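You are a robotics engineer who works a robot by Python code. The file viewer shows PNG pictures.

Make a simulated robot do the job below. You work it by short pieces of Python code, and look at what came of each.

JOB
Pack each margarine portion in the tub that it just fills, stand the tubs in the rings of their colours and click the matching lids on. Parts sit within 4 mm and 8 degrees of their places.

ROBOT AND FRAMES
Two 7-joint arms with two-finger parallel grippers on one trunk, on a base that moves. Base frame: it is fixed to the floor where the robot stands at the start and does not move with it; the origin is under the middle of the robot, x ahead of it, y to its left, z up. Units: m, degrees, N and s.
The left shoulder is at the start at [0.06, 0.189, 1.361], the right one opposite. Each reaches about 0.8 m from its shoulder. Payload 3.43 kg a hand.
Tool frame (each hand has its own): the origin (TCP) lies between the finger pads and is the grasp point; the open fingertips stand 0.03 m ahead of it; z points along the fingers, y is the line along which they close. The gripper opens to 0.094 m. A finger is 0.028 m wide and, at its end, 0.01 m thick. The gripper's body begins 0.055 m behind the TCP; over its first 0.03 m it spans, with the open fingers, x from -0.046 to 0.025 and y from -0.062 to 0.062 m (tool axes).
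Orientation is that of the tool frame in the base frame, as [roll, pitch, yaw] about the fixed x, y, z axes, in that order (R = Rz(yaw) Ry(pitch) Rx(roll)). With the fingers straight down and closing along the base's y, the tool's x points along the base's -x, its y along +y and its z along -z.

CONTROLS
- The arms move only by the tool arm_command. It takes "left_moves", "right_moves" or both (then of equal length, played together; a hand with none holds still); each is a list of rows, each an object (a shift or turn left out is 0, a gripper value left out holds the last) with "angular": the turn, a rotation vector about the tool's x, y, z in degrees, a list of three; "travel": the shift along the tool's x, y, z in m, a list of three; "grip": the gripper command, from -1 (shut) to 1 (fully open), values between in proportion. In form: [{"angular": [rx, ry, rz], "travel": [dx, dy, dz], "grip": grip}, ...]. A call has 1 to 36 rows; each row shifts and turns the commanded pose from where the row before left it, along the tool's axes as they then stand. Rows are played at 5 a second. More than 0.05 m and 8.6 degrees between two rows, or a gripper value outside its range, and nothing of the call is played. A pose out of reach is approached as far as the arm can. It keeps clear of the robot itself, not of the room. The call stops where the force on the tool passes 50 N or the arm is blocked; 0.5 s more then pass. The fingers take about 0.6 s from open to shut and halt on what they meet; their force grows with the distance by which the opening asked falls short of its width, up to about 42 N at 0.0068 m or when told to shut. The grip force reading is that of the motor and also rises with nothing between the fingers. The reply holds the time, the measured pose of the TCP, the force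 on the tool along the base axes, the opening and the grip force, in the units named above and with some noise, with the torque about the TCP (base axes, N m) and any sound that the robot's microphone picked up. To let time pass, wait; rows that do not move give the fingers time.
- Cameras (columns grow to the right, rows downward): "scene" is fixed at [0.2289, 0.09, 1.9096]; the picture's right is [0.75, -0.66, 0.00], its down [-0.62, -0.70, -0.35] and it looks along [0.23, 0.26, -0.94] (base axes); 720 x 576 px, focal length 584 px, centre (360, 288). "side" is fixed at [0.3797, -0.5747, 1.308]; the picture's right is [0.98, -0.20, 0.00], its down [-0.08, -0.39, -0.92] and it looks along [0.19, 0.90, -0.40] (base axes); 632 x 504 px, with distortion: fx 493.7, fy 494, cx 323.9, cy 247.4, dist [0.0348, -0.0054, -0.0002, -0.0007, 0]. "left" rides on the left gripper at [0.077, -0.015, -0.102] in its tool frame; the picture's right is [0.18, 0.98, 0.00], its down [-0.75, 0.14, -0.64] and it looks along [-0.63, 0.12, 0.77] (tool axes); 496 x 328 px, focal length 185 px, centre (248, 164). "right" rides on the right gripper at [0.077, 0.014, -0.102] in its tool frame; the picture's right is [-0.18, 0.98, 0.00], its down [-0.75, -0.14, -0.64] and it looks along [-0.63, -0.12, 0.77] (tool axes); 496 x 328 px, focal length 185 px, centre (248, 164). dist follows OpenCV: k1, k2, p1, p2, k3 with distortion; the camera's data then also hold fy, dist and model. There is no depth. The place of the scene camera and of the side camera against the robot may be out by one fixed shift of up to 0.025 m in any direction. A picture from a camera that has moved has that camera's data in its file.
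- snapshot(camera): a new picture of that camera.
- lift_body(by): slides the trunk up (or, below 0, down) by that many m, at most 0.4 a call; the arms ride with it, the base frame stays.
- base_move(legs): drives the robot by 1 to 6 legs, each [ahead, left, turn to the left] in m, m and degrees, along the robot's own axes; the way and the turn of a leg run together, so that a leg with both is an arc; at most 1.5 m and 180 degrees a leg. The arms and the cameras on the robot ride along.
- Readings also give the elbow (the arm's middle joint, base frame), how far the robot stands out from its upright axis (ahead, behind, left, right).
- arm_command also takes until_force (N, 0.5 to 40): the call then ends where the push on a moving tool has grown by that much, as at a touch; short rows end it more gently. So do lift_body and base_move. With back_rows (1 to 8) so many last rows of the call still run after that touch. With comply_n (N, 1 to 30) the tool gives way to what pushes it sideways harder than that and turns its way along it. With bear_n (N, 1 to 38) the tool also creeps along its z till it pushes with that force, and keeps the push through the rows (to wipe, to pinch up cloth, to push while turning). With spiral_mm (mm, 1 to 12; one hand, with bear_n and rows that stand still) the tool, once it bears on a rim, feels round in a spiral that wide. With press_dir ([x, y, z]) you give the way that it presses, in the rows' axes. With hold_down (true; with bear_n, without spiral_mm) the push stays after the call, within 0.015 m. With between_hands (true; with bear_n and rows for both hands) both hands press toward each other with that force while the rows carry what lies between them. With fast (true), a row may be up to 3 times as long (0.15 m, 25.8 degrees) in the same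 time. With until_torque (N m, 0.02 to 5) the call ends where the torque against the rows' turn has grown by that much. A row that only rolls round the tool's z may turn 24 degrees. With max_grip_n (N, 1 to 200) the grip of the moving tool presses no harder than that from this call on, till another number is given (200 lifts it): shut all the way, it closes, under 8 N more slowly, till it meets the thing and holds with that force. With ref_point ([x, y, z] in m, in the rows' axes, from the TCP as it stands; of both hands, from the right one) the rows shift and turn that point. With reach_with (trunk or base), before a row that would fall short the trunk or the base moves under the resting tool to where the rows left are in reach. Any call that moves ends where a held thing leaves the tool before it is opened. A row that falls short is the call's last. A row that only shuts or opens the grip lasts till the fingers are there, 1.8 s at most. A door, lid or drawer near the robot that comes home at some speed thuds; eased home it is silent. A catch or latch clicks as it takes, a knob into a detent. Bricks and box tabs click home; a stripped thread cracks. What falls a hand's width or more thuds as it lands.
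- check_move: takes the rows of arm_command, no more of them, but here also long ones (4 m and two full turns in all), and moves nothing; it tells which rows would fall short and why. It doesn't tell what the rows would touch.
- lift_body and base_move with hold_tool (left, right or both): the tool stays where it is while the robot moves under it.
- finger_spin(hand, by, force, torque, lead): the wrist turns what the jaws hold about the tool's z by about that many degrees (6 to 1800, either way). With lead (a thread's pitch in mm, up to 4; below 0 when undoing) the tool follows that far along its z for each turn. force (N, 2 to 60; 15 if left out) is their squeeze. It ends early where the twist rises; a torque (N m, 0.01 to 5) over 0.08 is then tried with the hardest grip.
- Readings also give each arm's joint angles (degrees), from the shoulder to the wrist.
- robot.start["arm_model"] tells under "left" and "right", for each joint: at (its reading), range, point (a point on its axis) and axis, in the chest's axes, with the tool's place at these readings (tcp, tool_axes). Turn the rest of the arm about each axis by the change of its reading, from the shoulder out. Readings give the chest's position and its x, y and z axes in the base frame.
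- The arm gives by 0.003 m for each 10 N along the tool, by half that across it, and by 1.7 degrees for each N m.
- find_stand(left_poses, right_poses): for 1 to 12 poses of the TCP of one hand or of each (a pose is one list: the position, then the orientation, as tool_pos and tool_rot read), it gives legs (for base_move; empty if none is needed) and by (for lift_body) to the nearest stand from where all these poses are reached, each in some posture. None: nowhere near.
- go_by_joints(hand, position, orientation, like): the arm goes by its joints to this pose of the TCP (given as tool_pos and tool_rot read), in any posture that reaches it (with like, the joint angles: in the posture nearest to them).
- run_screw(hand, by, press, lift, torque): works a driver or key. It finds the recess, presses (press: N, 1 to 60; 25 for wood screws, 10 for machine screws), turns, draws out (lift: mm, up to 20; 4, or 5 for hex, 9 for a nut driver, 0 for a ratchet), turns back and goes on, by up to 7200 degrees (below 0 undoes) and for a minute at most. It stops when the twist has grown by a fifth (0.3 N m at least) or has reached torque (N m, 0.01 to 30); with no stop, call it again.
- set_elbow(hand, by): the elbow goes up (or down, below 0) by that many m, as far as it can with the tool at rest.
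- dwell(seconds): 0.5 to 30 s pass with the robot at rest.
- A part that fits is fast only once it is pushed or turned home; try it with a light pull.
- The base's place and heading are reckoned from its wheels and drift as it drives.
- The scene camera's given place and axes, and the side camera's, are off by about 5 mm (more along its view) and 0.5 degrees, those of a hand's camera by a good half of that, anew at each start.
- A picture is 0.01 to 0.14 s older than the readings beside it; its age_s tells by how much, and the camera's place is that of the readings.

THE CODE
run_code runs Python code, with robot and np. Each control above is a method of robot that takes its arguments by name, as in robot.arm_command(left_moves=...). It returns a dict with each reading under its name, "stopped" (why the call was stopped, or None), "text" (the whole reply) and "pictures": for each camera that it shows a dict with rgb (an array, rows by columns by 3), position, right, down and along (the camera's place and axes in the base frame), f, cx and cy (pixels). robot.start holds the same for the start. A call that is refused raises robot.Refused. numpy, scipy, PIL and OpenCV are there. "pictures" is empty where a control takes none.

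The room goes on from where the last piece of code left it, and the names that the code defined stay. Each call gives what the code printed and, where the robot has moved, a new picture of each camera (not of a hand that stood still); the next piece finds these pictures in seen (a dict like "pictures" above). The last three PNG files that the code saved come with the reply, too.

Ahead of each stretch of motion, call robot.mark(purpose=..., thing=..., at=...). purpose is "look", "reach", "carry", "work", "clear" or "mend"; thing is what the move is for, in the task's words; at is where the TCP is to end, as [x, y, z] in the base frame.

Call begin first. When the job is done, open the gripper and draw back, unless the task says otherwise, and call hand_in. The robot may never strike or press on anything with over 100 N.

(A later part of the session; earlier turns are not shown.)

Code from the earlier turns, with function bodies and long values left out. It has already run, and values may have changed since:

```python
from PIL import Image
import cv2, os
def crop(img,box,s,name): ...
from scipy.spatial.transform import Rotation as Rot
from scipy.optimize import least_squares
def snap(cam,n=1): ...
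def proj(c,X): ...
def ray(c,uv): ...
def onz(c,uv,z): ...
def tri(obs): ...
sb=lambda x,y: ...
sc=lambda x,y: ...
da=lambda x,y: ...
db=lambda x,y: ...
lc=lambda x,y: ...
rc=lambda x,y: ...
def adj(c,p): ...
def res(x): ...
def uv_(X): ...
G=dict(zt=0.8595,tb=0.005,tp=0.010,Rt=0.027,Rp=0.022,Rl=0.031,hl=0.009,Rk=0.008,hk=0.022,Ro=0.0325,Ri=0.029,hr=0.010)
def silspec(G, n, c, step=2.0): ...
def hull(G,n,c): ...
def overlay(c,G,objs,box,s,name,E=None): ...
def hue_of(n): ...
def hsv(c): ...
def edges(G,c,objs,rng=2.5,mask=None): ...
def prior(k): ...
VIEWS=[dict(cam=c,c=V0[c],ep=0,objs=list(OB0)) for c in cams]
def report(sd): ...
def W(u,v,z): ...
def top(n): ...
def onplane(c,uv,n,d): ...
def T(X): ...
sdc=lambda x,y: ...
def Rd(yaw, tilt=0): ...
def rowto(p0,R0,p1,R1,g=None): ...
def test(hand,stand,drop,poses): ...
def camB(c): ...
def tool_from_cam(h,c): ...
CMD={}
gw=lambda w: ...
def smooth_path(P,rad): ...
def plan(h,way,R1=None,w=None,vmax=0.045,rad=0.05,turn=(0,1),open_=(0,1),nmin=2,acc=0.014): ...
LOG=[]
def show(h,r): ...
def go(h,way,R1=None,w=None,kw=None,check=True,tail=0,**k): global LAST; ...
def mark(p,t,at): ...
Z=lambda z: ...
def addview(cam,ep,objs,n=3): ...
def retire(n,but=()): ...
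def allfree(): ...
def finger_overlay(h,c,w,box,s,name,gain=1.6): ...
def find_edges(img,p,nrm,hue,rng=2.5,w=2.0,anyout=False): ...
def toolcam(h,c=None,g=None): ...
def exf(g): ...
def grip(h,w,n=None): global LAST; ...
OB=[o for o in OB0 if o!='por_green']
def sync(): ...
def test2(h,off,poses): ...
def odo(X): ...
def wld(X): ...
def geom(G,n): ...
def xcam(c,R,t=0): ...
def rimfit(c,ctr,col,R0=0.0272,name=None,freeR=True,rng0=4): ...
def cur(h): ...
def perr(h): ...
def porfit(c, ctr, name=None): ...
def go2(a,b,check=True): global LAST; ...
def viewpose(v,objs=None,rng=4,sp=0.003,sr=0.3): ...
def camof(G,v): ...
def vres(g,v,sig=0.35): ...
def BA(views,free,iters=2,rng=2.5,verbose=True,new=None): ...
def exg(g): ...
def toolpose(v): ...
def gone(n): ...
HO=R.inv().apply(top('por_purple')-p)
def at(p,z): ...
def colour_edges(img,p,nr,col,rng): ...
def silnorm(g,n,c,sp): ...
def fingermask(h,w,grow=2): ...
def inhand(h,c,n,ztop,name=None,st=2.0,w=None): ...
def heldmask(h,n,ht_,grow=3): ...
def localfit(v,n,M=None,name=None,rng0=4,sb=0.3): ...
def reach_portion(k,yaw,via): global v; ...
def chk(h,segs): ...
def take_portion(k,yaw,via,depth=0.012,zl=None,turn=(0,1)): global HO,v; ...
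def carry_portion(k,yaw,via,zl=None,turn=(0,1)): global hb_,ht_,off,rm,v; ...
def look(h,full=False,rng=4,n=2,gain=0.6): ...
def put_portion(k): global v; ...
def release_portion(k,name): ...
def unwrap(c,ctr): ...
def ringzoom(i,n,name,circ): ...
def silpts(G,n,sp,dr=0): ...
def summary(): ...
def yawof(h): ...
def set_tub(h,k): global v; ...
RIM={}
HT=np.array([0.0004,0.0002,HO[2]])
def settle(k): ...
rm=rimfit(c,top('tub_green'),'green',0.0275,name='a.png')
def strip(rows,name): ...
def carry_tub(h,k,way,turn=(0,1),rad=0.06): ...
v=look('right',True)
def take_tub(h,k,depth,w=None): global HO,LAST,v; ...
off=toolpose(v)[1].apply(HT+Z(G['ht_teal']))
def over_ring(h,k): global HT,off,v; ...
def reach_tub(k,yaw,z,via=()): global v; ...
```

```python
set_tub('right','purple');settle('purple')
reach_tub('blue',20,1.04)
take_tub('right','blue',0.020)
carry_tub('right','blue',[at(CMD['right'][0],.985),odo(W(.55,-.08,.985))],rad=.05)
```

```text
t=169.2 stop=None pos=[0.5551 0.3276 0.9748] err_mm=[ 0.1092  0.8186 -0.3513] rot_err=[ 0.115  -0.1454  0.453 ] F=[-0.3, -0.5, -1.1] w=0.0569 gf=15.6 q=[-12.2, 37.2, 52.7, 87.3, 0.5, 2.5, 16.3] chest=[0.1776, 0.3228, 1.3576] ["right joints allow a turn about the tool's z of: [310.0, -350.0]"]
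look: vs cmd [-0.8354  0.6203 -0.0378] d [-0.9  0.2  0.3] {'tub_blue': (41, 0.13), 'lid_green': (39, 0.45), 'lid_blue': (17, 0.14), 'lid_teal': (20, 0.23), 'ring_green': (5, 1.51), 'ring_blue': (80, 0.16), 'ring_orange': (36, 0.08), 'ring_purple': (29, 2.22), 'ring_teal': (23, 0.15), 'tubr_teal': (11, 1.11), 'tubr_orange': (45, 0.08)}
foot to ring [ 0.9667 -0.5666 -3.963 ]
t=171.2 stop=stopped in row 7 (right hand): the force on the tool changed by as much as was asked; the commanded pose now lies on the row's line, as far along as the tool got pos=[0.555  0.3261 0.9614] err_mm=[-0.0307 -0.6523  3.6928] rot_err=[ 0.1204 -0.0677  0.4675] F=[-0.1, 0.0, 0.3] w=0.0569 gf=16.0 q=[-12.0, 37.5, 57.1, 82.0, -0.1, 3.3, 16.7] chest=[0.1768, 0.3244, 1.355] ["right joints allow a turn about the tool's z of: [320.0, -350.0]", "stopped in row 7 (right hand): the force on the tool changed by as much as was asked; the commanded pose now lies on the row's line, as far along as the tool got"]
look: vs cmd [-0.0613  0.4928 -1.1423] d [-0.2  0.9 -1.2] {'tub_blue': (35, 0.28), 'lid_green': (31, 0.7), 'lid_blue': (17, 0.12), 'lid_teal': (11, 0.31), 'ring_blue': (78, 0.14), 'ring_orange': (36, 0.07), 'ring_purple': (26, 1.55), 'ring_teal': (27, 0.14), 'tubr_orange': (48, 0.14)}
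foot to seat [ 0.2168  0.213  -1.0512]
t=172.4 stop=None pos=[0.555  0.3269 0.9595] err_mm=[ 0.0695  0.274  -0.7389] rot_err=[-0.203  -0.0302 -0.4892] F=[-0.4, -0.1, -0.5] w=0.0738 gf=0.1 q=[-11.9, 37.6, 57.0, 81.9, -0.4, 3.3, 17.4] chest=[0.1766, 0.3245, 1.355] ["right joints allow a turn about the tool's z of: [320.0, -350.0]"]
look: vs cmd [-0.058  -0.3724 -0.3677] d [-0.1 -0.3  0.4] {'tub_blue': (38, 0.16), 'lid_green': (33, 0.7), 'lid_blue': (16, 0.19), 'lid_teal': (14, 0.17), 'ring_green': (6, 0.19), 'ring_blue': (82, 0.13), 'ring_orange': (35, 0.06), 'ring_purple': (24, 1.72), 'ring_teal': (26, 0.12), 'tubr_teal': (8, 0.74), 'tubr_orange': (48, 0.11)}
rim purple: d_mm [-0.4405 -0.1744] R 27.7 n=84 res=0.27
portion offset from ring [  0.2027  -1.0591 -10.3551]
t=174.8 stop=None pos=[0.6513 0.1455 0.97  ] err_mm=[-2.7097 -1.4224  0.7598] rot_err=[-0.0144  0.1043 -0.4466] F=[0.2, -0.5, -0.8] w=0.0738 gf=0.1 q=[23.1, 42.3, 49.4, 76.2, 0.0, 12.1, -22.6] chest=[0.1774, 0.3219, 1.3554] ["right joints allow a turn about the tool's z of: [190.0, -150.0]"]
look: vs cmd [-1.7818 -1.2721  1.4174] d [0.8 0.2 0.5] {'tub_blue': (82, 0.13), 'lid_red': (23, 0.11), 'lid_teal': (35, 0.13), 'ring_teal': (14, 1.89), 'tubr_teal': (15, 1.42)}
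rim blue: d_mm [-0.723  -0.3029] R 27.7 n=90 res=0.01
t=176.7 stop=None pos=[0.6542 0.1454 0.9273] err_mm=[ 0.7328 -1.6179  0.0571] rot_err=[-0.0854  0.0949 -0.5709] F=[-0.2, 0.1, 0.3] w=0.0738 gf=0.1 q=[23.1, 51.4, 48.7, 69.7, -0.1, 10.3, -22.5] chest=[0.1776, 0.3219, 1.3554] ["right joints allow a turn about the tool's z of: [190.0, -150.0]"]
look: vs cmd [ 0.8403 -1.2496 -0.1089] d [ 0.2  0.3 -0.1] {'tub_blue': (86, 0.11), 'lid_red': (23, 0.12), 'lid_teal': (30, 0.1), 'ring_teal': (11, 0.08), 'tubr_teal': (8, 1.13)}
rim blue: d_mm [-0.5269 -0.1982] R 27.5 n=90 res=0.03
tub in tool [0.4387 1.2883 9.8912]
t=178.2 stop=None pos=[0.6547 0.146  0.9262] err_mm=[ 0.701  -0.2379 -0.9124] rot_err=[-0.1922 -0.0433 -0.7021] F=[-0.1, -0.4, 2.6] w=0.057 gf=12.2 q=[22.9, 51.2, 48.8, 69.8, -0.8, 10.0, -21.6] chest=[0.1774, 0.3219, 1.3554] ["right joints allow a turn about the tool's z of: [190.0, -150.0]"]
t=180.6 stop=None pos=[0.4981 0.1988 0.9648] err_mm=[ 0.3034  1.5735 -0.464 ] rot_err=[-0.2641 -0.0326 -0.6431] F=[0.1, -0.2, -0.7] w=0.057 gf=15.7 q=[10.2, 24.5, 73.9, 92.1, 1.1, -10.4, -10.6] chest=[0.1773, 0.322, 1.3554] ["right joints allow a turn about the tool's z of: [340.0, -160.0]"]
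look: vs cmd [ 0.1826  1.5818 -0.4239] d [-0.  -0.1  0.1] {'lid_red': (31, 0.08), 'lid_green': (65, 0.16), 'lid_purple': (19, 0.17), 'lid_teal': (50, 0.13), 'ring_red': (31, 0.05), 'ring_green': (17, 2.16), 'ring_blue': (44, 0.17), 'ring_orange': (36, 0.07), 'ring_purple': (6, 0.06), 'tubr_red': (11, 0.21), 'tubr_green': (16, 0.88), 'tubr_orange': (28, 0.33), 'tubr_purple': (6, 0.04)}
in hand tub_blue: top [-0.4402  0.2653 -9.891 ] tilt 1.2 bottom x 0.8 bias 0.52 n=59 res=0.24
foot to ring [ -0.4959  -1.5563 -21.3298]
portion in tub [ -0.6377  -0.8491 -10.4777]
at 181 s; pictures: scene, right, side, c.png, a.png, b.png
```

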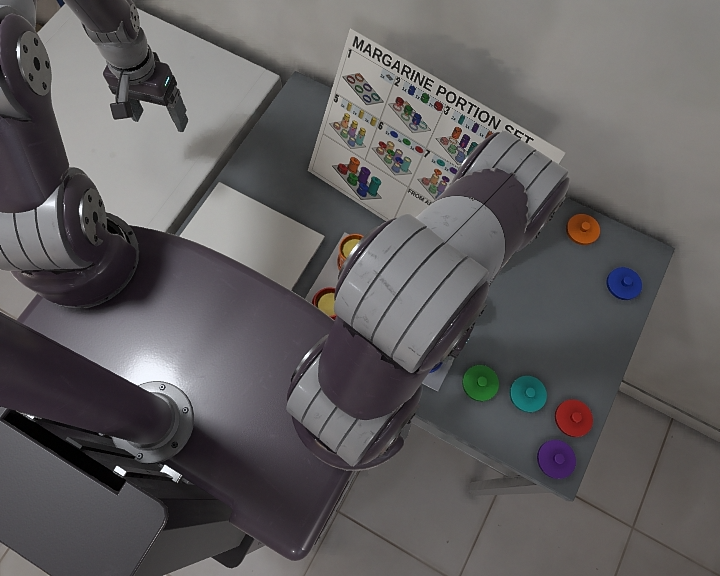

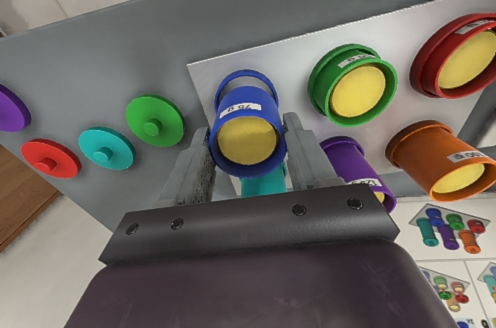

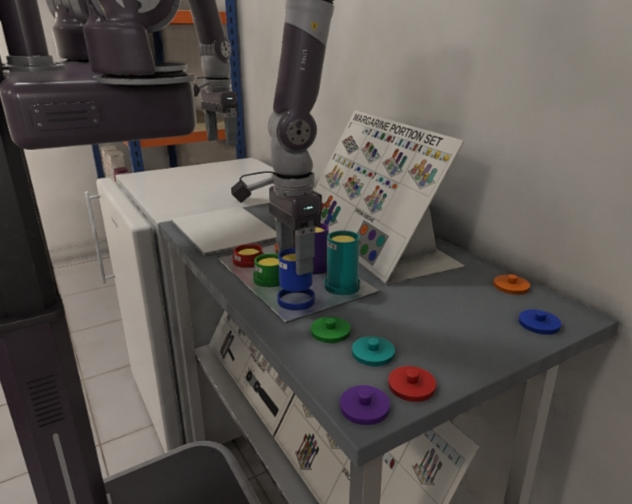

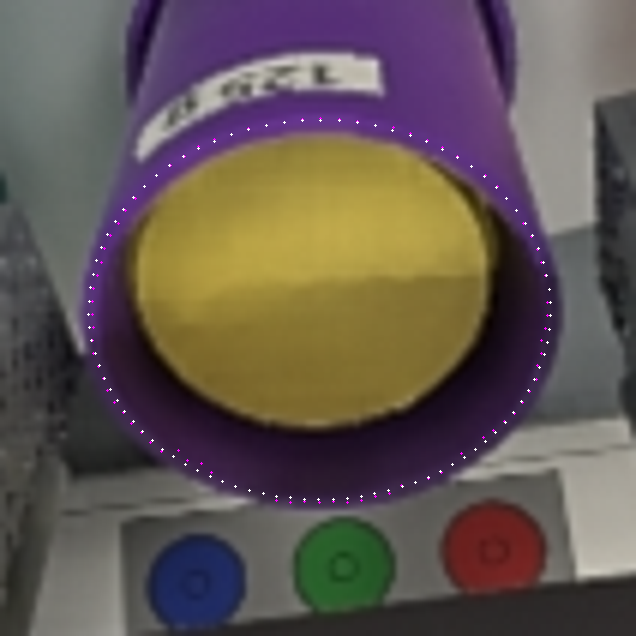

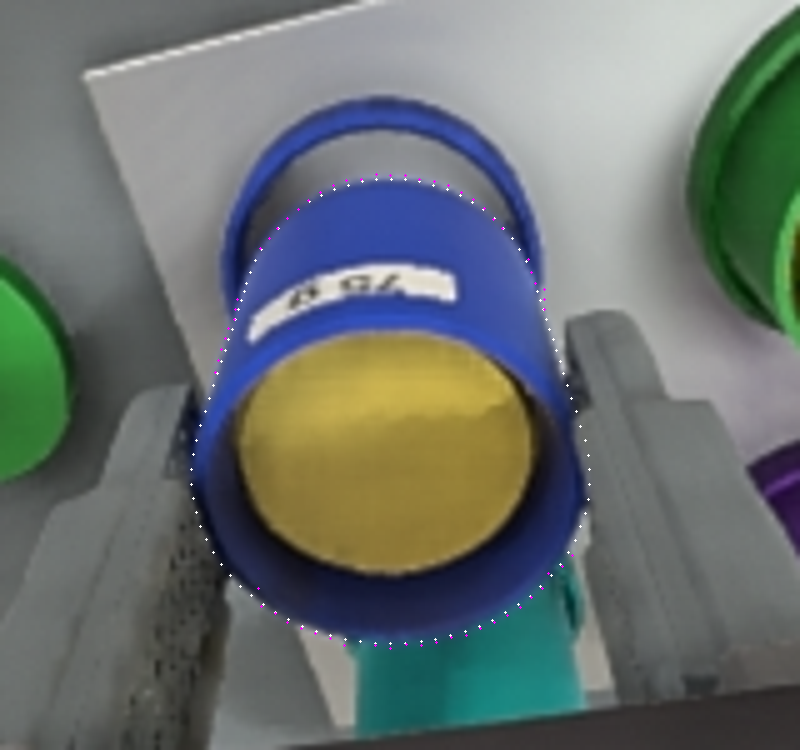

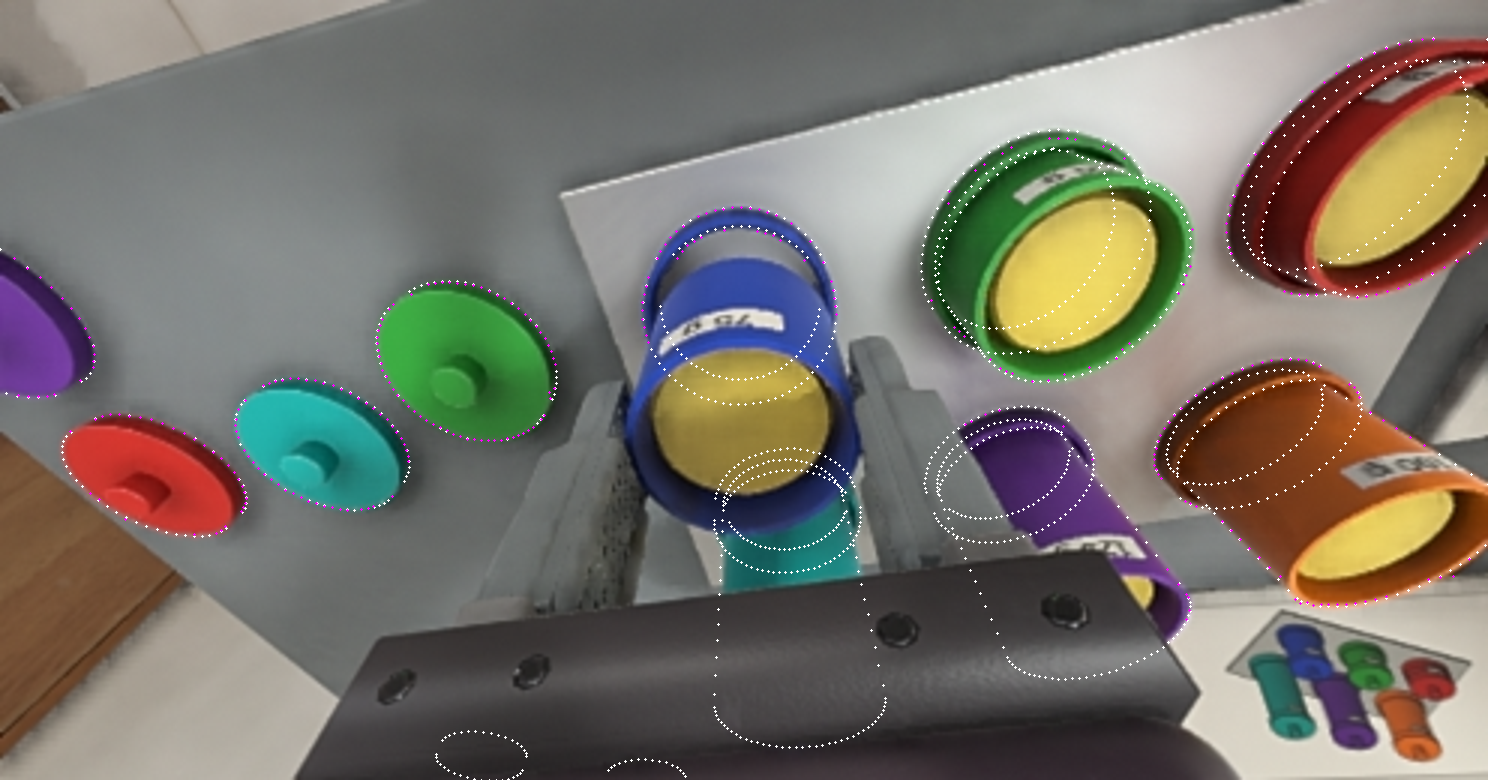

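```python
def go(h,way,R1=None,w=None,kw=None,check=True,tail=0,**k):
    global LAST
    rows,end=plan(h,way,R1,w,**k);rows+= [dict(travel=[0,0,0])]*tail
    if check:
        t=robot.check_move(**{h+'_moves':rows})['text']
        if 'every row is in reach' not in t: raise RuntimeError(t)
    r=LAST=robot.arm_command(**{h+'_moves':rows},**(kw or {}));CMD[h]=list(end);p,R=show(h,r)
    if r['stopped']: CMD[h][0][2]=(p[2]+r[h+'_tool_pos'][2])/2
    return r
def rotbias(h,n):
    e=np.mean([(l[2]*l[6].inv()).as_rotvec() for l in LOG[-n:]]+[(Rot.from_euler('xyz',l[4],degrees=True)*l[6].inv()).as_rotvec() for l in LOG[-n:]],0)
    print('rot bias',np.degrees(e));CMD[h][1]=Rot.from_rotvec(e)*CMD[h][1]
rotbias('right',5)
set_tub('right','blue');settle('blue')
tl=odo(top('lid_green'));mark('reach','green lid',tl+Z(.032))
go('right',[at(CMD['right'][0],.99),at(tl,.99),tl+Z(.062)],Rd(20),0.038,rad=.035,open_=(.35,1))
v=look('right',True);summary()
lf=localfit(v,'lid_green',name='a.png')
def knobzoom(v_,k,name,Rk=.008,hk=.0125):
    c=camof(G,v_);a=np.linspace(0,2*np.pi,30);E=np.stack([np.cos(a),np.sin(a),0*a],1);ctr=top('lid_'+k);p=proj(c,ctr+E*.036)
    box=tuple(int(q) for q in (*(p.min(0)-8),*(p.max(0)+8)));s=800//max(box[2]-box[0],box[3]-box[1])
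    I=np.array(Image.fromarray(c['rgb']).crop(box).resize(((box[2]-box[0])*s,(box[3]-box[1])*s),Image.BICUBIC))
    for R_,dz in((Rk,0),(Rk,hk),(G['Rl'],0),(G['Rl'],-G['hl'])):
        for q in proj(c,ctr+E*R_+Z(dz)): cv2.circle(I,tuple(int(b) for b in (q-box[:2])*s),1,(255,255,255),-1)
    Image.fromarray(I).save(name)
knobzoom(VIEWS[1],'purple','b.png')
```

```text
rot bias [-0.1266  0.035  -0.5519]
t=181.8 stop=None pos=[0.4961 0.1986 0.9467] err_mm=[-1.3672  1.2906 -0.8319] rot_err=[-0.1016  0.0278 -0.0345] F=[-0.3, 0.5, -0.2] w=0.057 gf=15.3 q=[10.3, 28.8, 74.5, 88.3, 1.1, -11.6, -10.7] chest=[0.177, 0.3222, 1.3553] ["right joints allow a turn about the tool's z of: [210.0, -160.0]"]
look: vs cmd [-0.4836  0.9859 -0.4542] d [ 0.8 -0.3  0.3] {'lid_red': (32, 0.11), 'lid_green': (65, 0.16), 'lid_purple': (11, 0.16), 'lid_teal': (54, 0.14), 'ring_red': (29, 0.07), 'ring_green': (16, 2.12), 'ring_blue': (49, 0.14), 'ring_orange': (36, 0.07), 'ring_purple': (9, 0.1), 'ring_teal': (9, 0.1), 'tubr_red': (7, 0.33), 'tubr_green': (20, 1.02), 'tubr_orange': (26, 0.17), 'tubr_purple': (9, 0.2)}
foot to ring [ 0.484  -0.9674 -3.5458]
t=183.9 stop=stopped in row 7 (right hand): the force on the tool changed by as much as was asked; the commanded pose now lies on the row's line, as far along as the tool got pos=[0.4977 0.1978 0.933 ] err_mm=[0.2038 0.5037 2.9397] rot_err=[-0.0484 -0.0697 -0.0211] F=[-0.9, -0.5, -0.7] w=0.057 gf=16.4 q=[10.8, 32.4, 74.8, 85.2, 1.0, -12.3, -11.2] chest=[0.1771, 0.3222, 1.3553] ["right joints allow a turn about the tool's z of: [200.0, -170.0]", "stopped in row 7 (right hand): the force on the tool changed by as much as was asked; the commanded pose now lies on the row's line, as far along as the tool got"]
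look: vs cmd [ 0.2744 -0.7135 -0.1501] d [ 0.1 -1.1 -0.6] {'lid_red': (31, 0.1), 'lid_green': (62, 0.14), 'lid_teal': (58, 0.15), 'ring_red': (25, 0.05), 'ring_green': (15, 2.23), 'ring_blue': (39, 0.1), 'ring_orange': (38, 0.09), 'ring_purple': (10, 0.06), 'ring_teal': (18, 0.27), 'tubr_green': (30, 0.95), 'tubr_orange': (19, 0.29), 'tubr_purple': (7, 0.11)}
foot to seat [-0.284   0.7375 -0.7847]
t=184.6 stop=None pos=[0.498  0.1976 0.9324] err_mm=[0.2632 1.0448 0.0084] rot_err=[-0.1766  0.0188  0.0202] F=[-0.4, 0.5, -0.2] w=0.0743 gf=0.1 q=[10.6, 32.4, 74.8, 85.1, 1.2, -12.4, -11.1] chest=[0.177, 0.3223, 1.3554] ["right joints allow a turn about the tool's z of: [200.0, -170.0]"]
look: vs cmd [-0.6024  0.6592 -0.1446] d [-0.8 -0.4 -0.1] {'lid_red': (29, 0.13), 'lid_green': (58, 0.16), 'lid_teal': (55, 0.15), 'ring_red': (26, 0.07), 'ring_green': (15, 2.24), 'ring_blue': (38, 0.12), 'ring_orange': (38, 0.12), 'ring_purple': (5, 0.05), 'ring_teal': (11, 0.19), 'tubr_red': (5, 0.26), 'tubr_green': (26, 0.83), 'tubr_orange': (20, 0.32)}
rim blue: d_mm [ 0.0357 -0.9721] R 27.6 n=88 res=0.25
portion offset from ring [-0.2299 -1.3895 -9.9788]
t=186.9 stop=None pos=[0.539  0.0941 0.9289] err_mm=[ 0.956  -0.4501 -1.7284] rot_err=[-0.0622  0.0978  0.1147] F=[0.0, 0.5, 0.0] w=0.038 gf=0.1 q=[36.3, 38.5, 64.1, 83.6, 0.0, -6.1, -36.4] chest=[0.1764, 0.3223, 1.3538] ["right joints allow a turn about the tool's z of: [360.0, -300.0]"]
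look: vs cmd [ 0.8868 -0.2559  0.162 ] d [-0.2  0.1  1.8] {'lid_red': (42, 0.07), 'lid_green': (52, 0.17), 'lid_purple': (49, 0.09), 'lid_teal': (45, 0.13), 'ring_green': (10, 0.05), 'ring_blue': (32, 0.06), 'ring_purple': (6, 0.13), 'ring_teal': (28, 0.07), 'tubr_teal': (16, 0.48), 'tubr_blue': (20, 0.13)}
{'zt': 859.74, 'tb': 4.79, 'tp': 9.69, 'Rt': 29.0, 'Rp': 22.86, 'Rl': 32.43, 'hl': 8.86, 'Ro': 34.06, 'Ri': 29.39, 'hr': 11.93, 'ht_red': 27.27, 'hp_red': 14.78, 'ht_teal': 102.85, 'hp_teal': 90.38, 'c_right_0': -0.23, 'c_right_1': -0.77, 'c_right_2': 0.72, 'c_right_3': 3.37, 'c_right_4': 1.82, 'c_right_5': 2.45, 'c_right_f': -0.61, 'c_right_e': -0.21, 'fw': 13.93, 'fg': 1.02, 'e2_x': 0.39, 'e2_y': 6.88, 'e2_t': -2.31, 'Ri2': 31.19}
local lid_green: d [1.2942 0.0634] bias -1.02 n=51 res=0.38
at 187 s; pictures: scene, right, side, c.png, a.png, b.png
```

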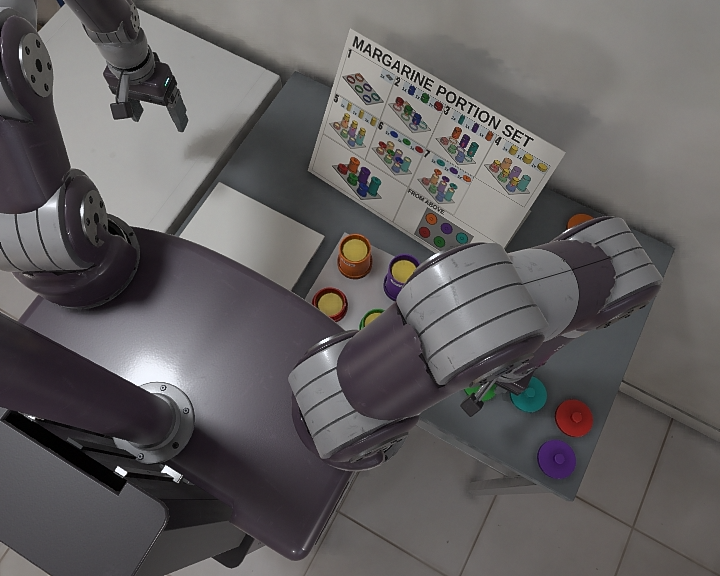

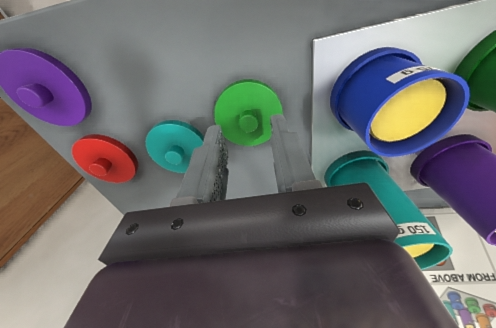

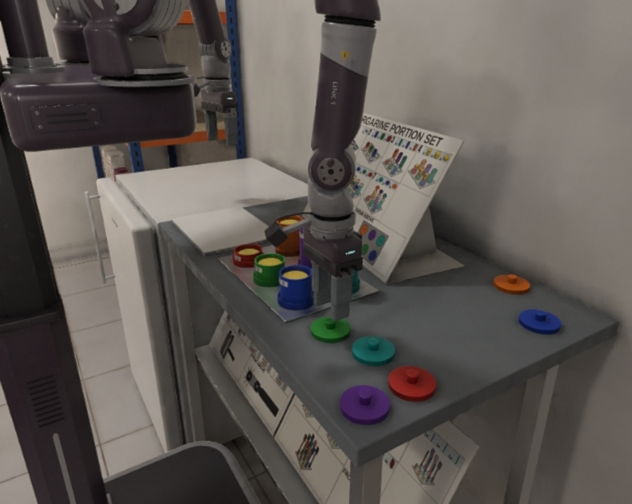

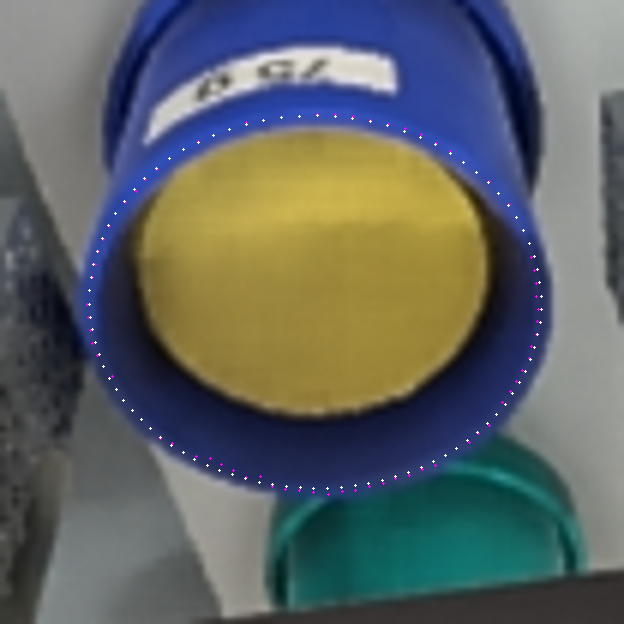

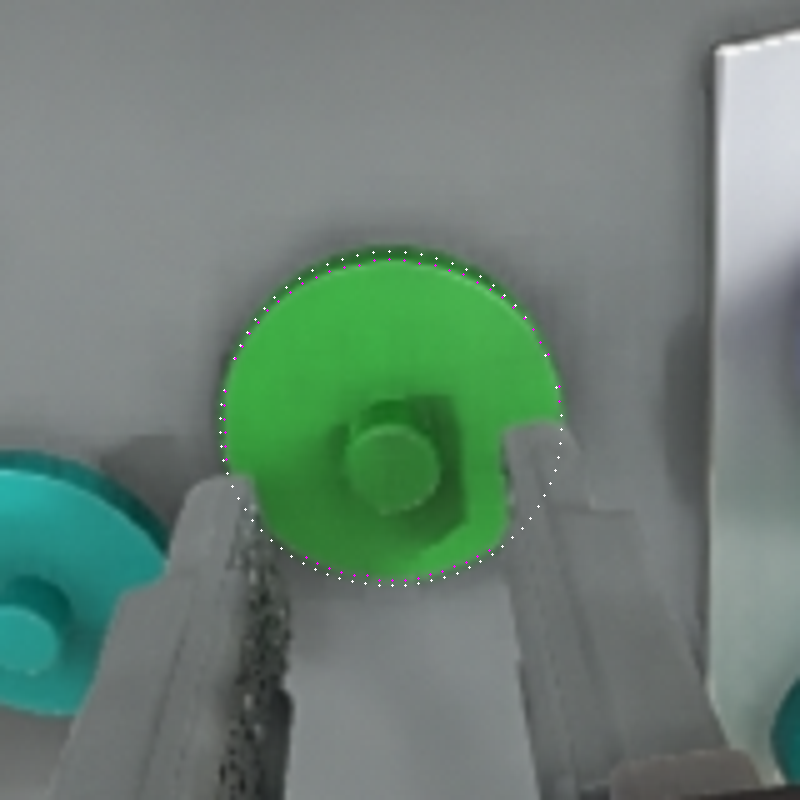

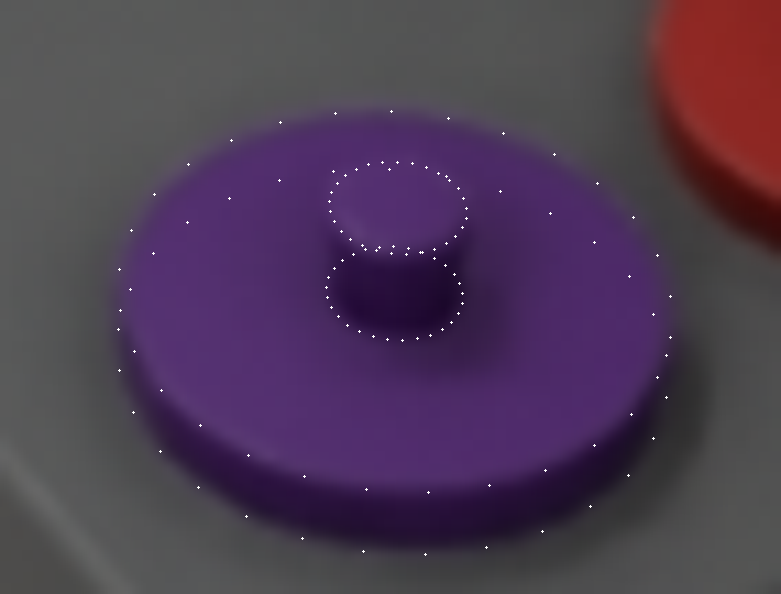

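```python
def take_lid(k):
    global HO,v,VP
    tl=odo(top('lid_'+k))
    go('right',[tl+Z(.0318)],vmax=0.014,acc=0.006)
    VP=v=look('right');p,R=toolpose(v);HO=R.inv().apply(top('lid_'+k)-p);print('lid in tool',HO*1000)
    assert np.abs(HO[:2]).max()<0.004 and any(e['n']=='lid_'+k for e in v['E'])
    grip('right',0,30);gone('lid_'+k);assert 0.011<LAST['right_width']<0.018
def carry_lid(k,way,yaw,rad=.045,turn=(0,1)):
    tt=odo(top('tubr_'+k));L=HO[2]+G['hl'];ze=tt[2]+L+0.024
    mark('carry',f'{k} lid to the {k} tub',tt+Z(HO[2]+.003))
    go('right',way+[at(tt,max(ze+.012,way[-1][2])),at(tt,ze)],Rd(yaw),rad=rad,tail=1,turn=turn)
    over_tub(k)
def lid_in_hand(c,name=None):
    m=f'lid_{KK}_h';g=dict(G);q=xcam(toolcam('right',c),Rd(0));x=np.array([-HO[0],0.]);g[m+'_z']=-HO[2];g['zt']=-.04
    for rng in(3,2):
        g[m+'_x'],g[m+'_y']=x;e=edges(g,q,[m],rng,fingermask('right',.015))
        if not e: return None
        e=e[0]
        def f(x):
            g[m+'_x'],g[m+'_y']=x;return (((proj(q,silpts(g,m,e['sp']))-e['uv'])*e['nr']).sum(1)+1000*G['c_right_e'])/.3
        s=least_squares(f,x,loss='soft_l1',x_scale=.001);x=s.x
    f(x)
    if name: overlay(q,g,[m],(170,40,330,190),5,name,[e])
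    print('lid in hand (tool)',np.array([-x[0],x[1]])*1000,len(e['uv']),np.median(np.abs(s.fun))*.3);return np.array([-x[0],x[1],HO[2]])
def over_tub(k):
    global v,off,HT,rm,KK
    KK=k;v=look('right',True);p,R=toolpose(v);c=camof(G,v)
    lid_in_hand(v['c'],'a.png')
    HT=np.array([HO[0],0.0001,HO[2]])
    r1=rimfit(c,top('tubr_'+k),k,0.0275,name='b.png',freeR=False,rng0=2);fw=-R.apply([1,0,0])*.0004
    print('earlier rim',(RIM[k]-top('tubr_'+k))*1000)
    rm=(r1+fw+top('tubr_'+k)+RIM[k])/3;rm[2]=r1[2]
    off=R.apply(HT+Z(G['hl']));print('lid foot to rim',(rm-p-off)*1000)
take_lid('green')
carry_lid('green',[at(CMD['right'][0],.99)],20,rad=.035)
```

```text
t=188.3 stop=None pos=[0.5384 0.0943 0.9   ] err_mm=[ 0.2652 -0.4583 -0.3545] rot_err=[-0.0651  0.1062  0.1592] F=[-0.3, 0.7, 0.2] w=0.038 gf=0.1 q=[36.2, 45.8, 63.9, 77.7, 0.2, -7.3, -36.5] chest=[0.1765, 0.3223, 1.3538] ["right joints allow a turn about the tool's z of: [360.0, -300.0]"]
look: vs cmd [ 0.683  -0.2139 -0.6485] d [ 0.5  0.2 -0.3] {'lid_red': (40, 0.1), 'lid_green': (30, 0.22), 'lid_purple': (34, 0.1), 'lid_teal': (38, 0.09), 'ring_blue': (36, 0.07), 'ring_teal': (15, 0.09), 'tubr_teal': (16, 0.33), 'tubr_blue': (6, 0.11)}
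lid in tool [ 0.5001  0.4189 31.1529]
t=189.3 stop=None pos=[0.5396 0.0942 0.8989] err_mm=[ 1.1217 -0.4286 -1.0708] rot_err=[ 0.1411 -0.1498  0.1105] F=[0.2, -0.8, 0.7] w=0.0162 gf=23.0 q=[36.4, 45.5, 64.1, 77.7, -2.1, -7.3, -34.4] chest=[0.1764, 0.3222, 1.3538] ["right joints allow a turn about the tool's z of: [360.0, -300.0]"]
t=191.8 stop=None pos=[0.461  0.2886 0.9716] err_mm=[-0.6078 -1.9034  0.8699] rot_err=[ 0.1532 -0.0338  0.1325] F=[0.3, -0.2, -0.6] w=0.0162 gf=25.0 q=[-17.1, 27.2, 66.9, 98.4, -0.7, -12.6, 17.7] chest=[0.1773, 0.3222, 1.3527] ["right joints allow a turn about the tool's z of: [150.0, -190.0]"]
look: vs cmd [-1.0041 -1.3697  0.6869] d [-0.4  0.6 -0.2] {'lid_red': (15, 0.08), 'lid_teal': (46, 0.09), 'ring_red': (34, 0.07), 'ring_green': (26, 0.96), 'ring_blue': (36, 0.06), 'ring_orange': (38, 0.1), 'ring_teal': (19, 0.09), 'tubr_red': (24, 0.09), 'tubr_orange': (17, 0.13), 'tubr_blue': (47, 0.13)}
lid in hand (tool) [-0.3603  0.1482] 20 0.23666650404157674
rim green: d_mm [-1.513  -1.1387] R 27.5 n=14 res=0.31
earlier rim [-0.2384 -0.0076 -0.4118]
lid foot to rim [  1.0159   0.9306 -24.5234]
at 192 s; pictures: scene, right, side, a.png, b.png
```

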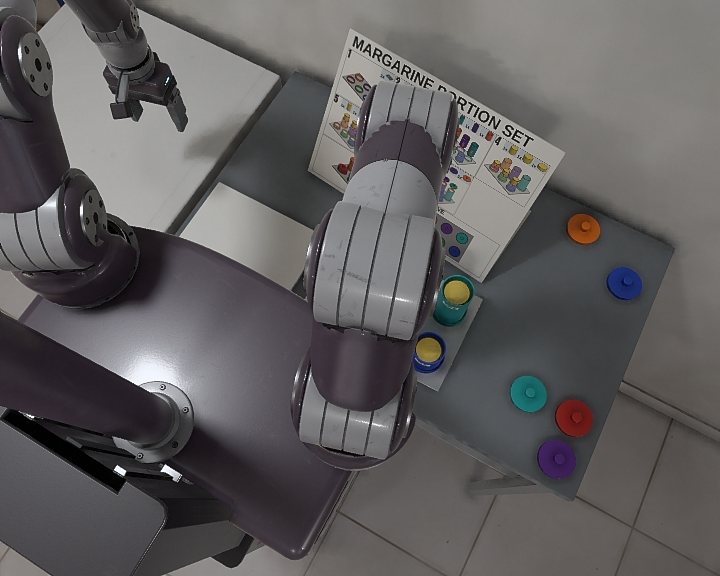

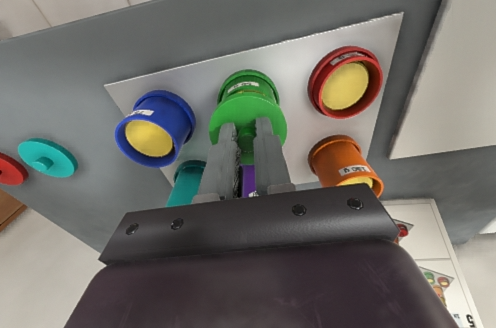

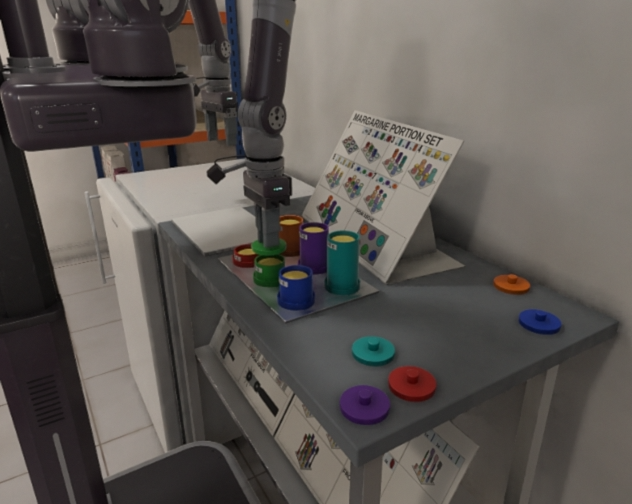

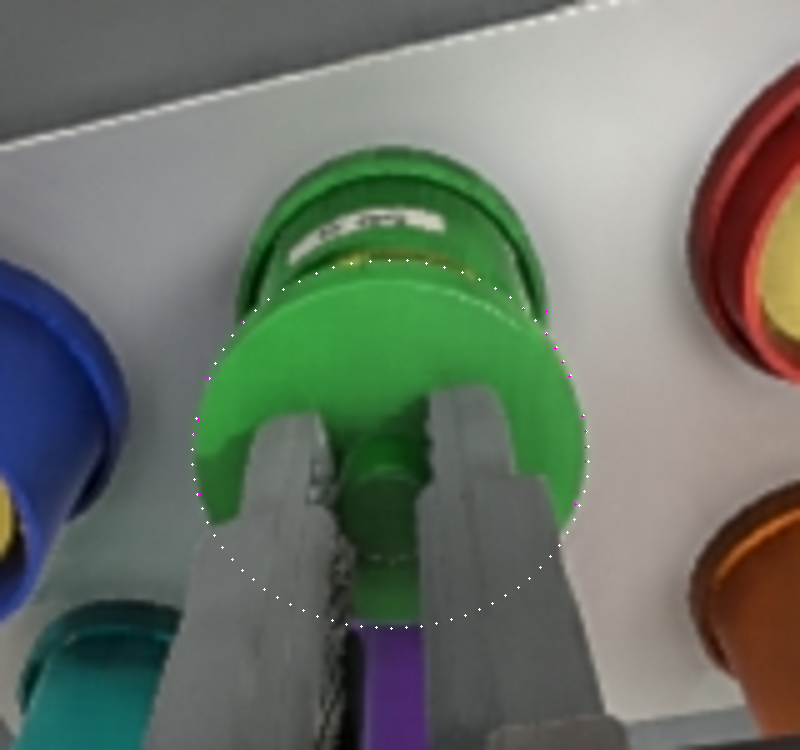

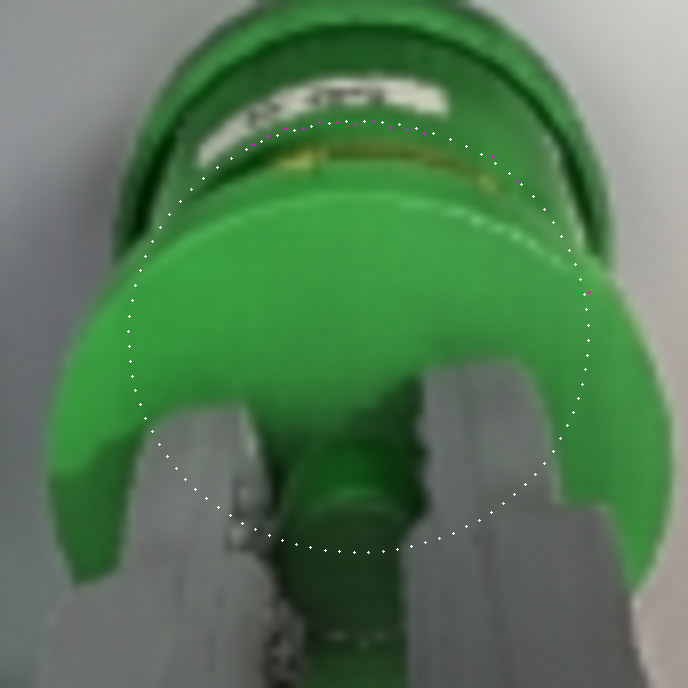

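```python
def over_tub(k):
    global v,off,HT,rm,KK
    KK=k;v=look('right',True);p,R=toolpose(v)
    ih=lid_in_hand(v['c'],'a.png')
    HT=np.array([HO[0] if ih is None or abs(ih[0]-HO[0])>.002 else (HO[0]+ih[0])/2,0.0001,HO[2]])
    rm=(top('tubr_'+k)+RIM[k]+[.0003,0,0])/2;rm[2]=top('tubr_'+k)[2];print('earlier rim',(RIM[k]-top('tubr_'+k))*1000)
    off=R.apply(HT+Z(G['hl']));print('lid foot to rim',(rm-p-off)*1000)
HT=np.array([.0001,.0001,HO[2]]);rm=top('tubr_green');off=toolpose(v)[1].apply(HT+Z(G['hl']))
def lidgap(gain=0.7):
    global v
    v=look('right',gain=gain);p,R=toolpose(v);d=rm-p-R.apply(HT+Z(G['hl']));print('lid foot to rim',d*1000,'torque',LAST['right_wrist_torque']);return d
def touch_lid(k):
    go('right',[odo(rm-off)+Z(.004)],vmax=0.008,acc=0.004)
    d=lidgap();assert np.hypot(*d[:2])<0.0025
    t=odo(rm-off)
    go('right',[t+Z(.002),t-Z(.009)],vmax=0.002,acc=0.003,rad=0.001,kw=dict(until_force=5))
    return lidgap(0)
d=touch_lid('green')
crop(v['c']['rgb'],(170,40,330,190),5,'a.png');crop(snap('side',3)['rgb'],(230,220,330,310),8,'b.png')
```

```text
t=193.2 stop=None pos=[0.4619 0.29   0.9502] err_mm=[ 0.2036 -0.2861 -0.7063] rot_err=[ 0.131  -0.0279  0.0738] F=[-0.4, 0.1, 0.0] w=0.0162 gf=24.7 q=[-17.2, 32.1, 67.5, 93.8, -0.6, -13.6, 17.8] chest=[0.1771, 0.3225, 1.3527] ["right joints allow a turn about the tool's z of: [150.0, -190.0]"]
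look: vs cmd [-0.2037  0.5737 -0.5295] d [-0.4  0.8  0.2] {'lid_red': (10, 0.09), 'lid_teal': (41, 0.12), 'ring_red': (31, 0.11), 'ring_green': (21, 0.64), 'ring_blue': (35, 0.08), 'ring_orange': (41, 0.07), 'ring_teal': (12, 0.15), 'tubr_red': (28, 0.1), 'tubr_orange': (17, 0.11), 'tubr_blue': (47, 0.15)}
lid foot to rim [ 0.1916 -0.5687 -3.4705] torque [-0.01, 0.04, -0.01]
t=195.0 stop=stopped in row 7 (right hand): the force on the tool changed by as much as was asked; the commanded pose now lies on the row's line, as far along as the tool got pos=[0.4619 0.2917 0.9419] err_mm=[0.167  1.4274 4.0713] rot_err=[ 0.0703 -0.1687  0.016 ] F=[-0.8, 0.3, -0.3] w=0.0162 gf=25.0 q=[-17.4, 34.1, 67.7, 92.1, -0.5, -14.1, 17.8] chest=[0.1773, 0.3225, 1.3526] ["right joints allow a turn about the tool's z of: [150.0, -190.0]", 'heard: snap', "stopped in row 7 (right hand): the force on the tool changed by as much as was asked; the commanded pose now lies on the row's line, as far along as the tool got"]
look: vs cmd [-0.5817  0.8236  0.2232] d [-0.6 -0.8 -0.1] {'lid_red': (5, 0.11), 'lid_teal': (39, 0.15), 'ring_red': (33, 0.08), 'ring_green': (13, 0.72), 'ring_blue': (34, 0.1), 'ring_orange': (36, 0.07), 'ring_teal': (16, 0.07), 'tubr_red': (27, 0.1), 'tubr_orange': (18, 0.19), 'tubr_blue': (48, 0.11)}
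lid foot to rim [ 0.5388 -0.8009  5.1784] torque [-0.03, 0.0, -0.02]
at 195 s; pictures: scene, right, side, a.png, b.png
```

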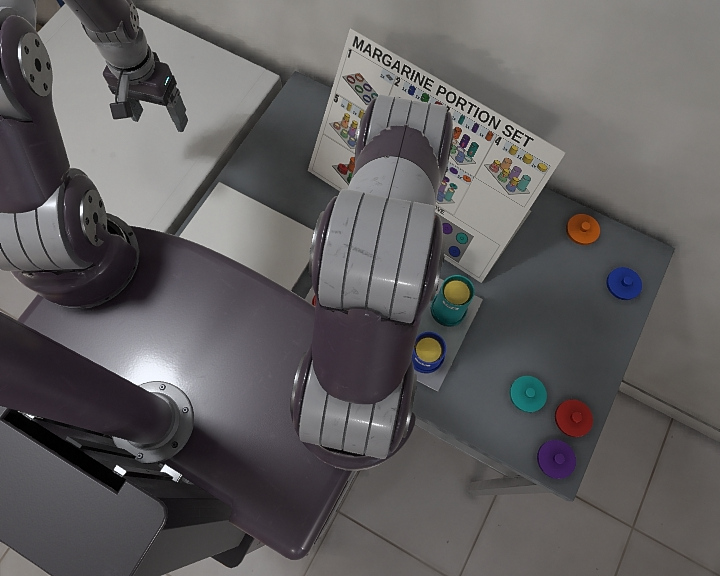

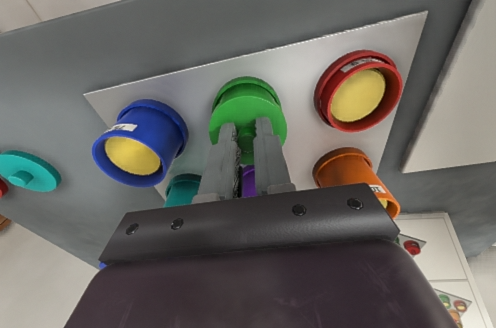

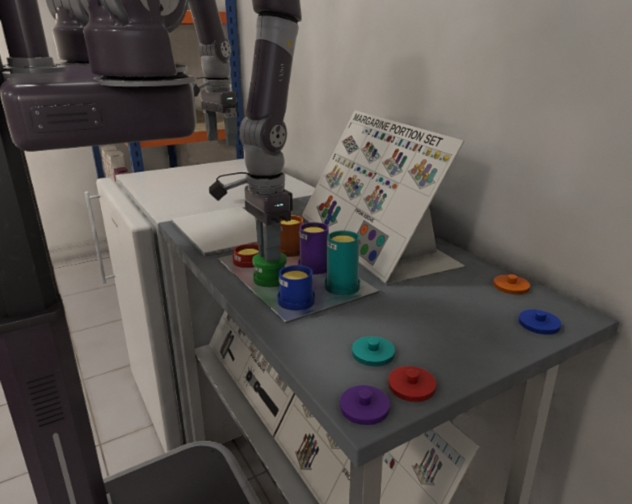

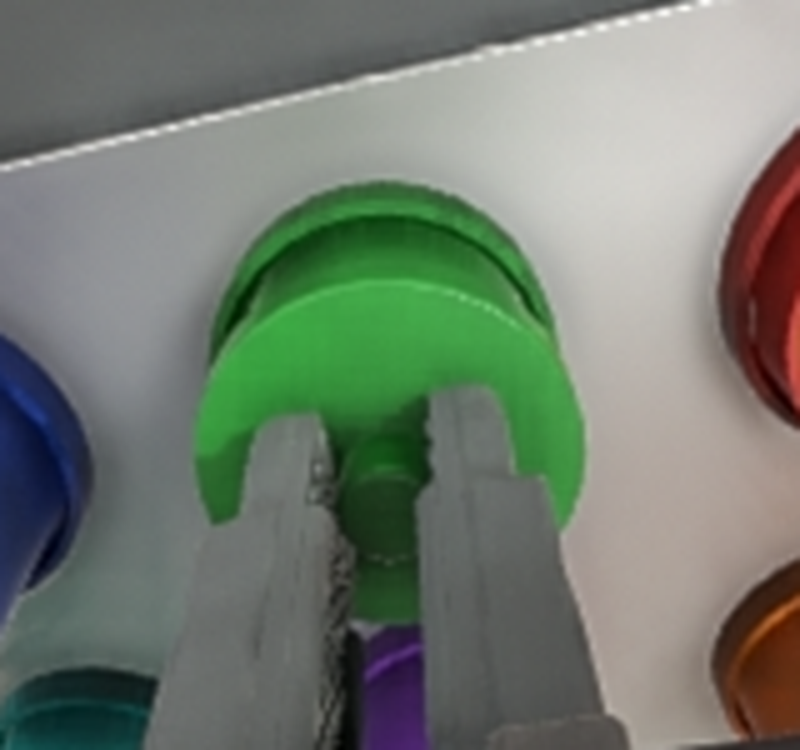

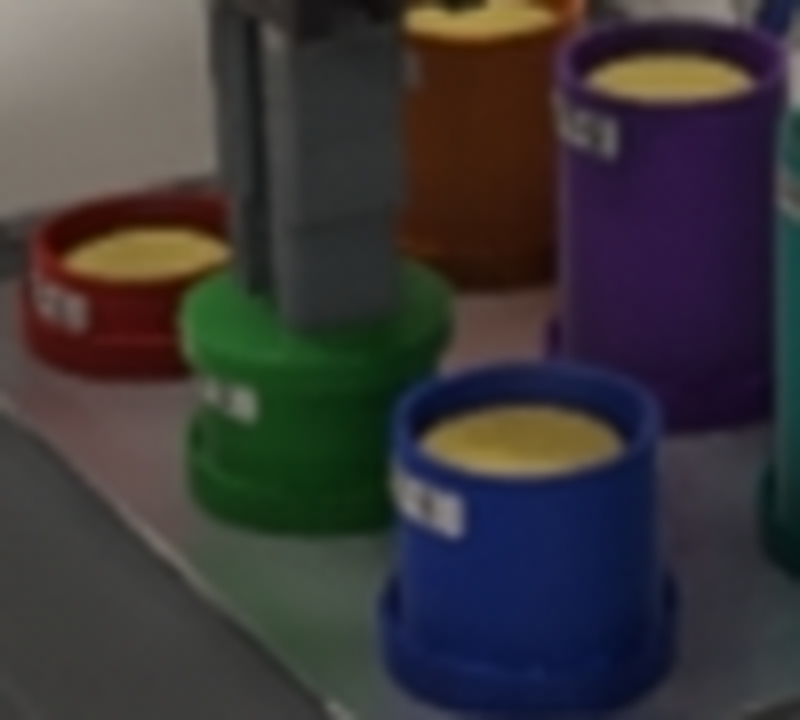

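```python
def press_lid(k,F=15):
    global LAST
    mark('work',f'{k} lid',CMD['right'][0])
    z0=cur('right')[0][2]
    LAST=robot.arm_command(right_moves=[dict(travel=[0,0,0])]*2,bear_n=F);p,R=show('right',LAST)
    CMD['right'][0][2]=(p[2]+LAST['right_tool_pos'][2])/2
s0=snap('side',5);h0=snap('right',3)
press_lid('green')
d=lidgap(0)
go('right',[at(CMD['right'][0],odo(rm-off)[2])],vmax=0.003,acc=0.003,tail=3)
d=lidgap(0.5)
s1=snap('side',5);h1=snap('right',3)
def pair(a,b,box,s,name,gain=1.5):
    I=np.hstack([np.array(Image.fromarray(np.clip(q['rgb']*gain,0,255).astype(np.uint8)).crop(box).resize(((box[2]-box[0])*s,(box[3]-box[1])*s),Image.BICUBIC)) for q in(a,b)])
    I[::40,::6]=255;Image.fromarray(I).save(name)
pair(s0,s1,(240,235,300,295),10,'a.png',2.0);pair(h0,h1,(190,60,310,180),5,'b.png',1.2)
```

```text
t=195.6 stop=None pos=[0.4606 0.2906 0.94  ] err_mm=[-1.1512  0.336  -1.4308] rot_err=[ 0.1296 -0.009   0.1656] F=[-0.8, -0.3, 18.4] w=0.0162 gf=24.7 q=[-17.1, 34.5, 67.6, 91.7, -0.6, -14.0, 17.6] chest=[0.1745, 0.3232, 1.3537] ["right joints allow a turn about the tool's z of: [150.0, -190.0]"]
look: vs cmd [-0.6003  0.7645  0.9943] d [0.3 0.4 1.1] {'lid_red': (5, 0.05), 'lid_teal': (38, 0.16), 'ring_red': (28, 0.09), 'ring_green': (14, 1.28), 'ring_blue': (35, 0.1), 'ring_orange': (39, 0.08), 'ring_teal': (16, 0.09), 'tubr_red': (25, 0.09), 'tubr_orange': (11, 0.1), 'tubr_blue': (48, 0.13)}
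lid foot to rim [ 0.5154 -0.7702  5.559 ] torque [0.0, -0.02, 0.06]
t=196.9 stop=None pos=[0.4615 0.2908 0.9416] err_mm=[-0.1736  0.4965 -5.2932] rot_err=[-0.011   0.0122  0.0998] F=[-0.1, 0.0, -1.3] w=0.0162 gf=25.2 q=[-17.3, 34.2, 67.6, 92.0, 0.0, -13.9, 17.2] chest=[0.1782, 0.3228, 1.3525] ["right joints allow a turn about the tool's z of: [150.0, -190.0]"]
look: vs cmd [ 0.2134  0.5911 -5.1835] d [0.3 0.  0. ] {'lid_red': (5, 0.08), 'lid_teal': (39, 0.21), 'ring_red': (34, 0.07), 'ring_green': (20, 1.47), 'ring_blue': (32, 0.1), 'ring_orange': (41, 0.09), 'ring_teal': (20, 0.13), 'tubr_red': (28, 0.09), 'tubr_orange': (14, 0.1), 'tubr_blue': (50, 0.14)}
lid foot to rim [-0.24   -0.4775  5.1839] torque [0.0, 0.0, 0.0]
at 197 s; pictures: scene, side, a.png, b.png
```

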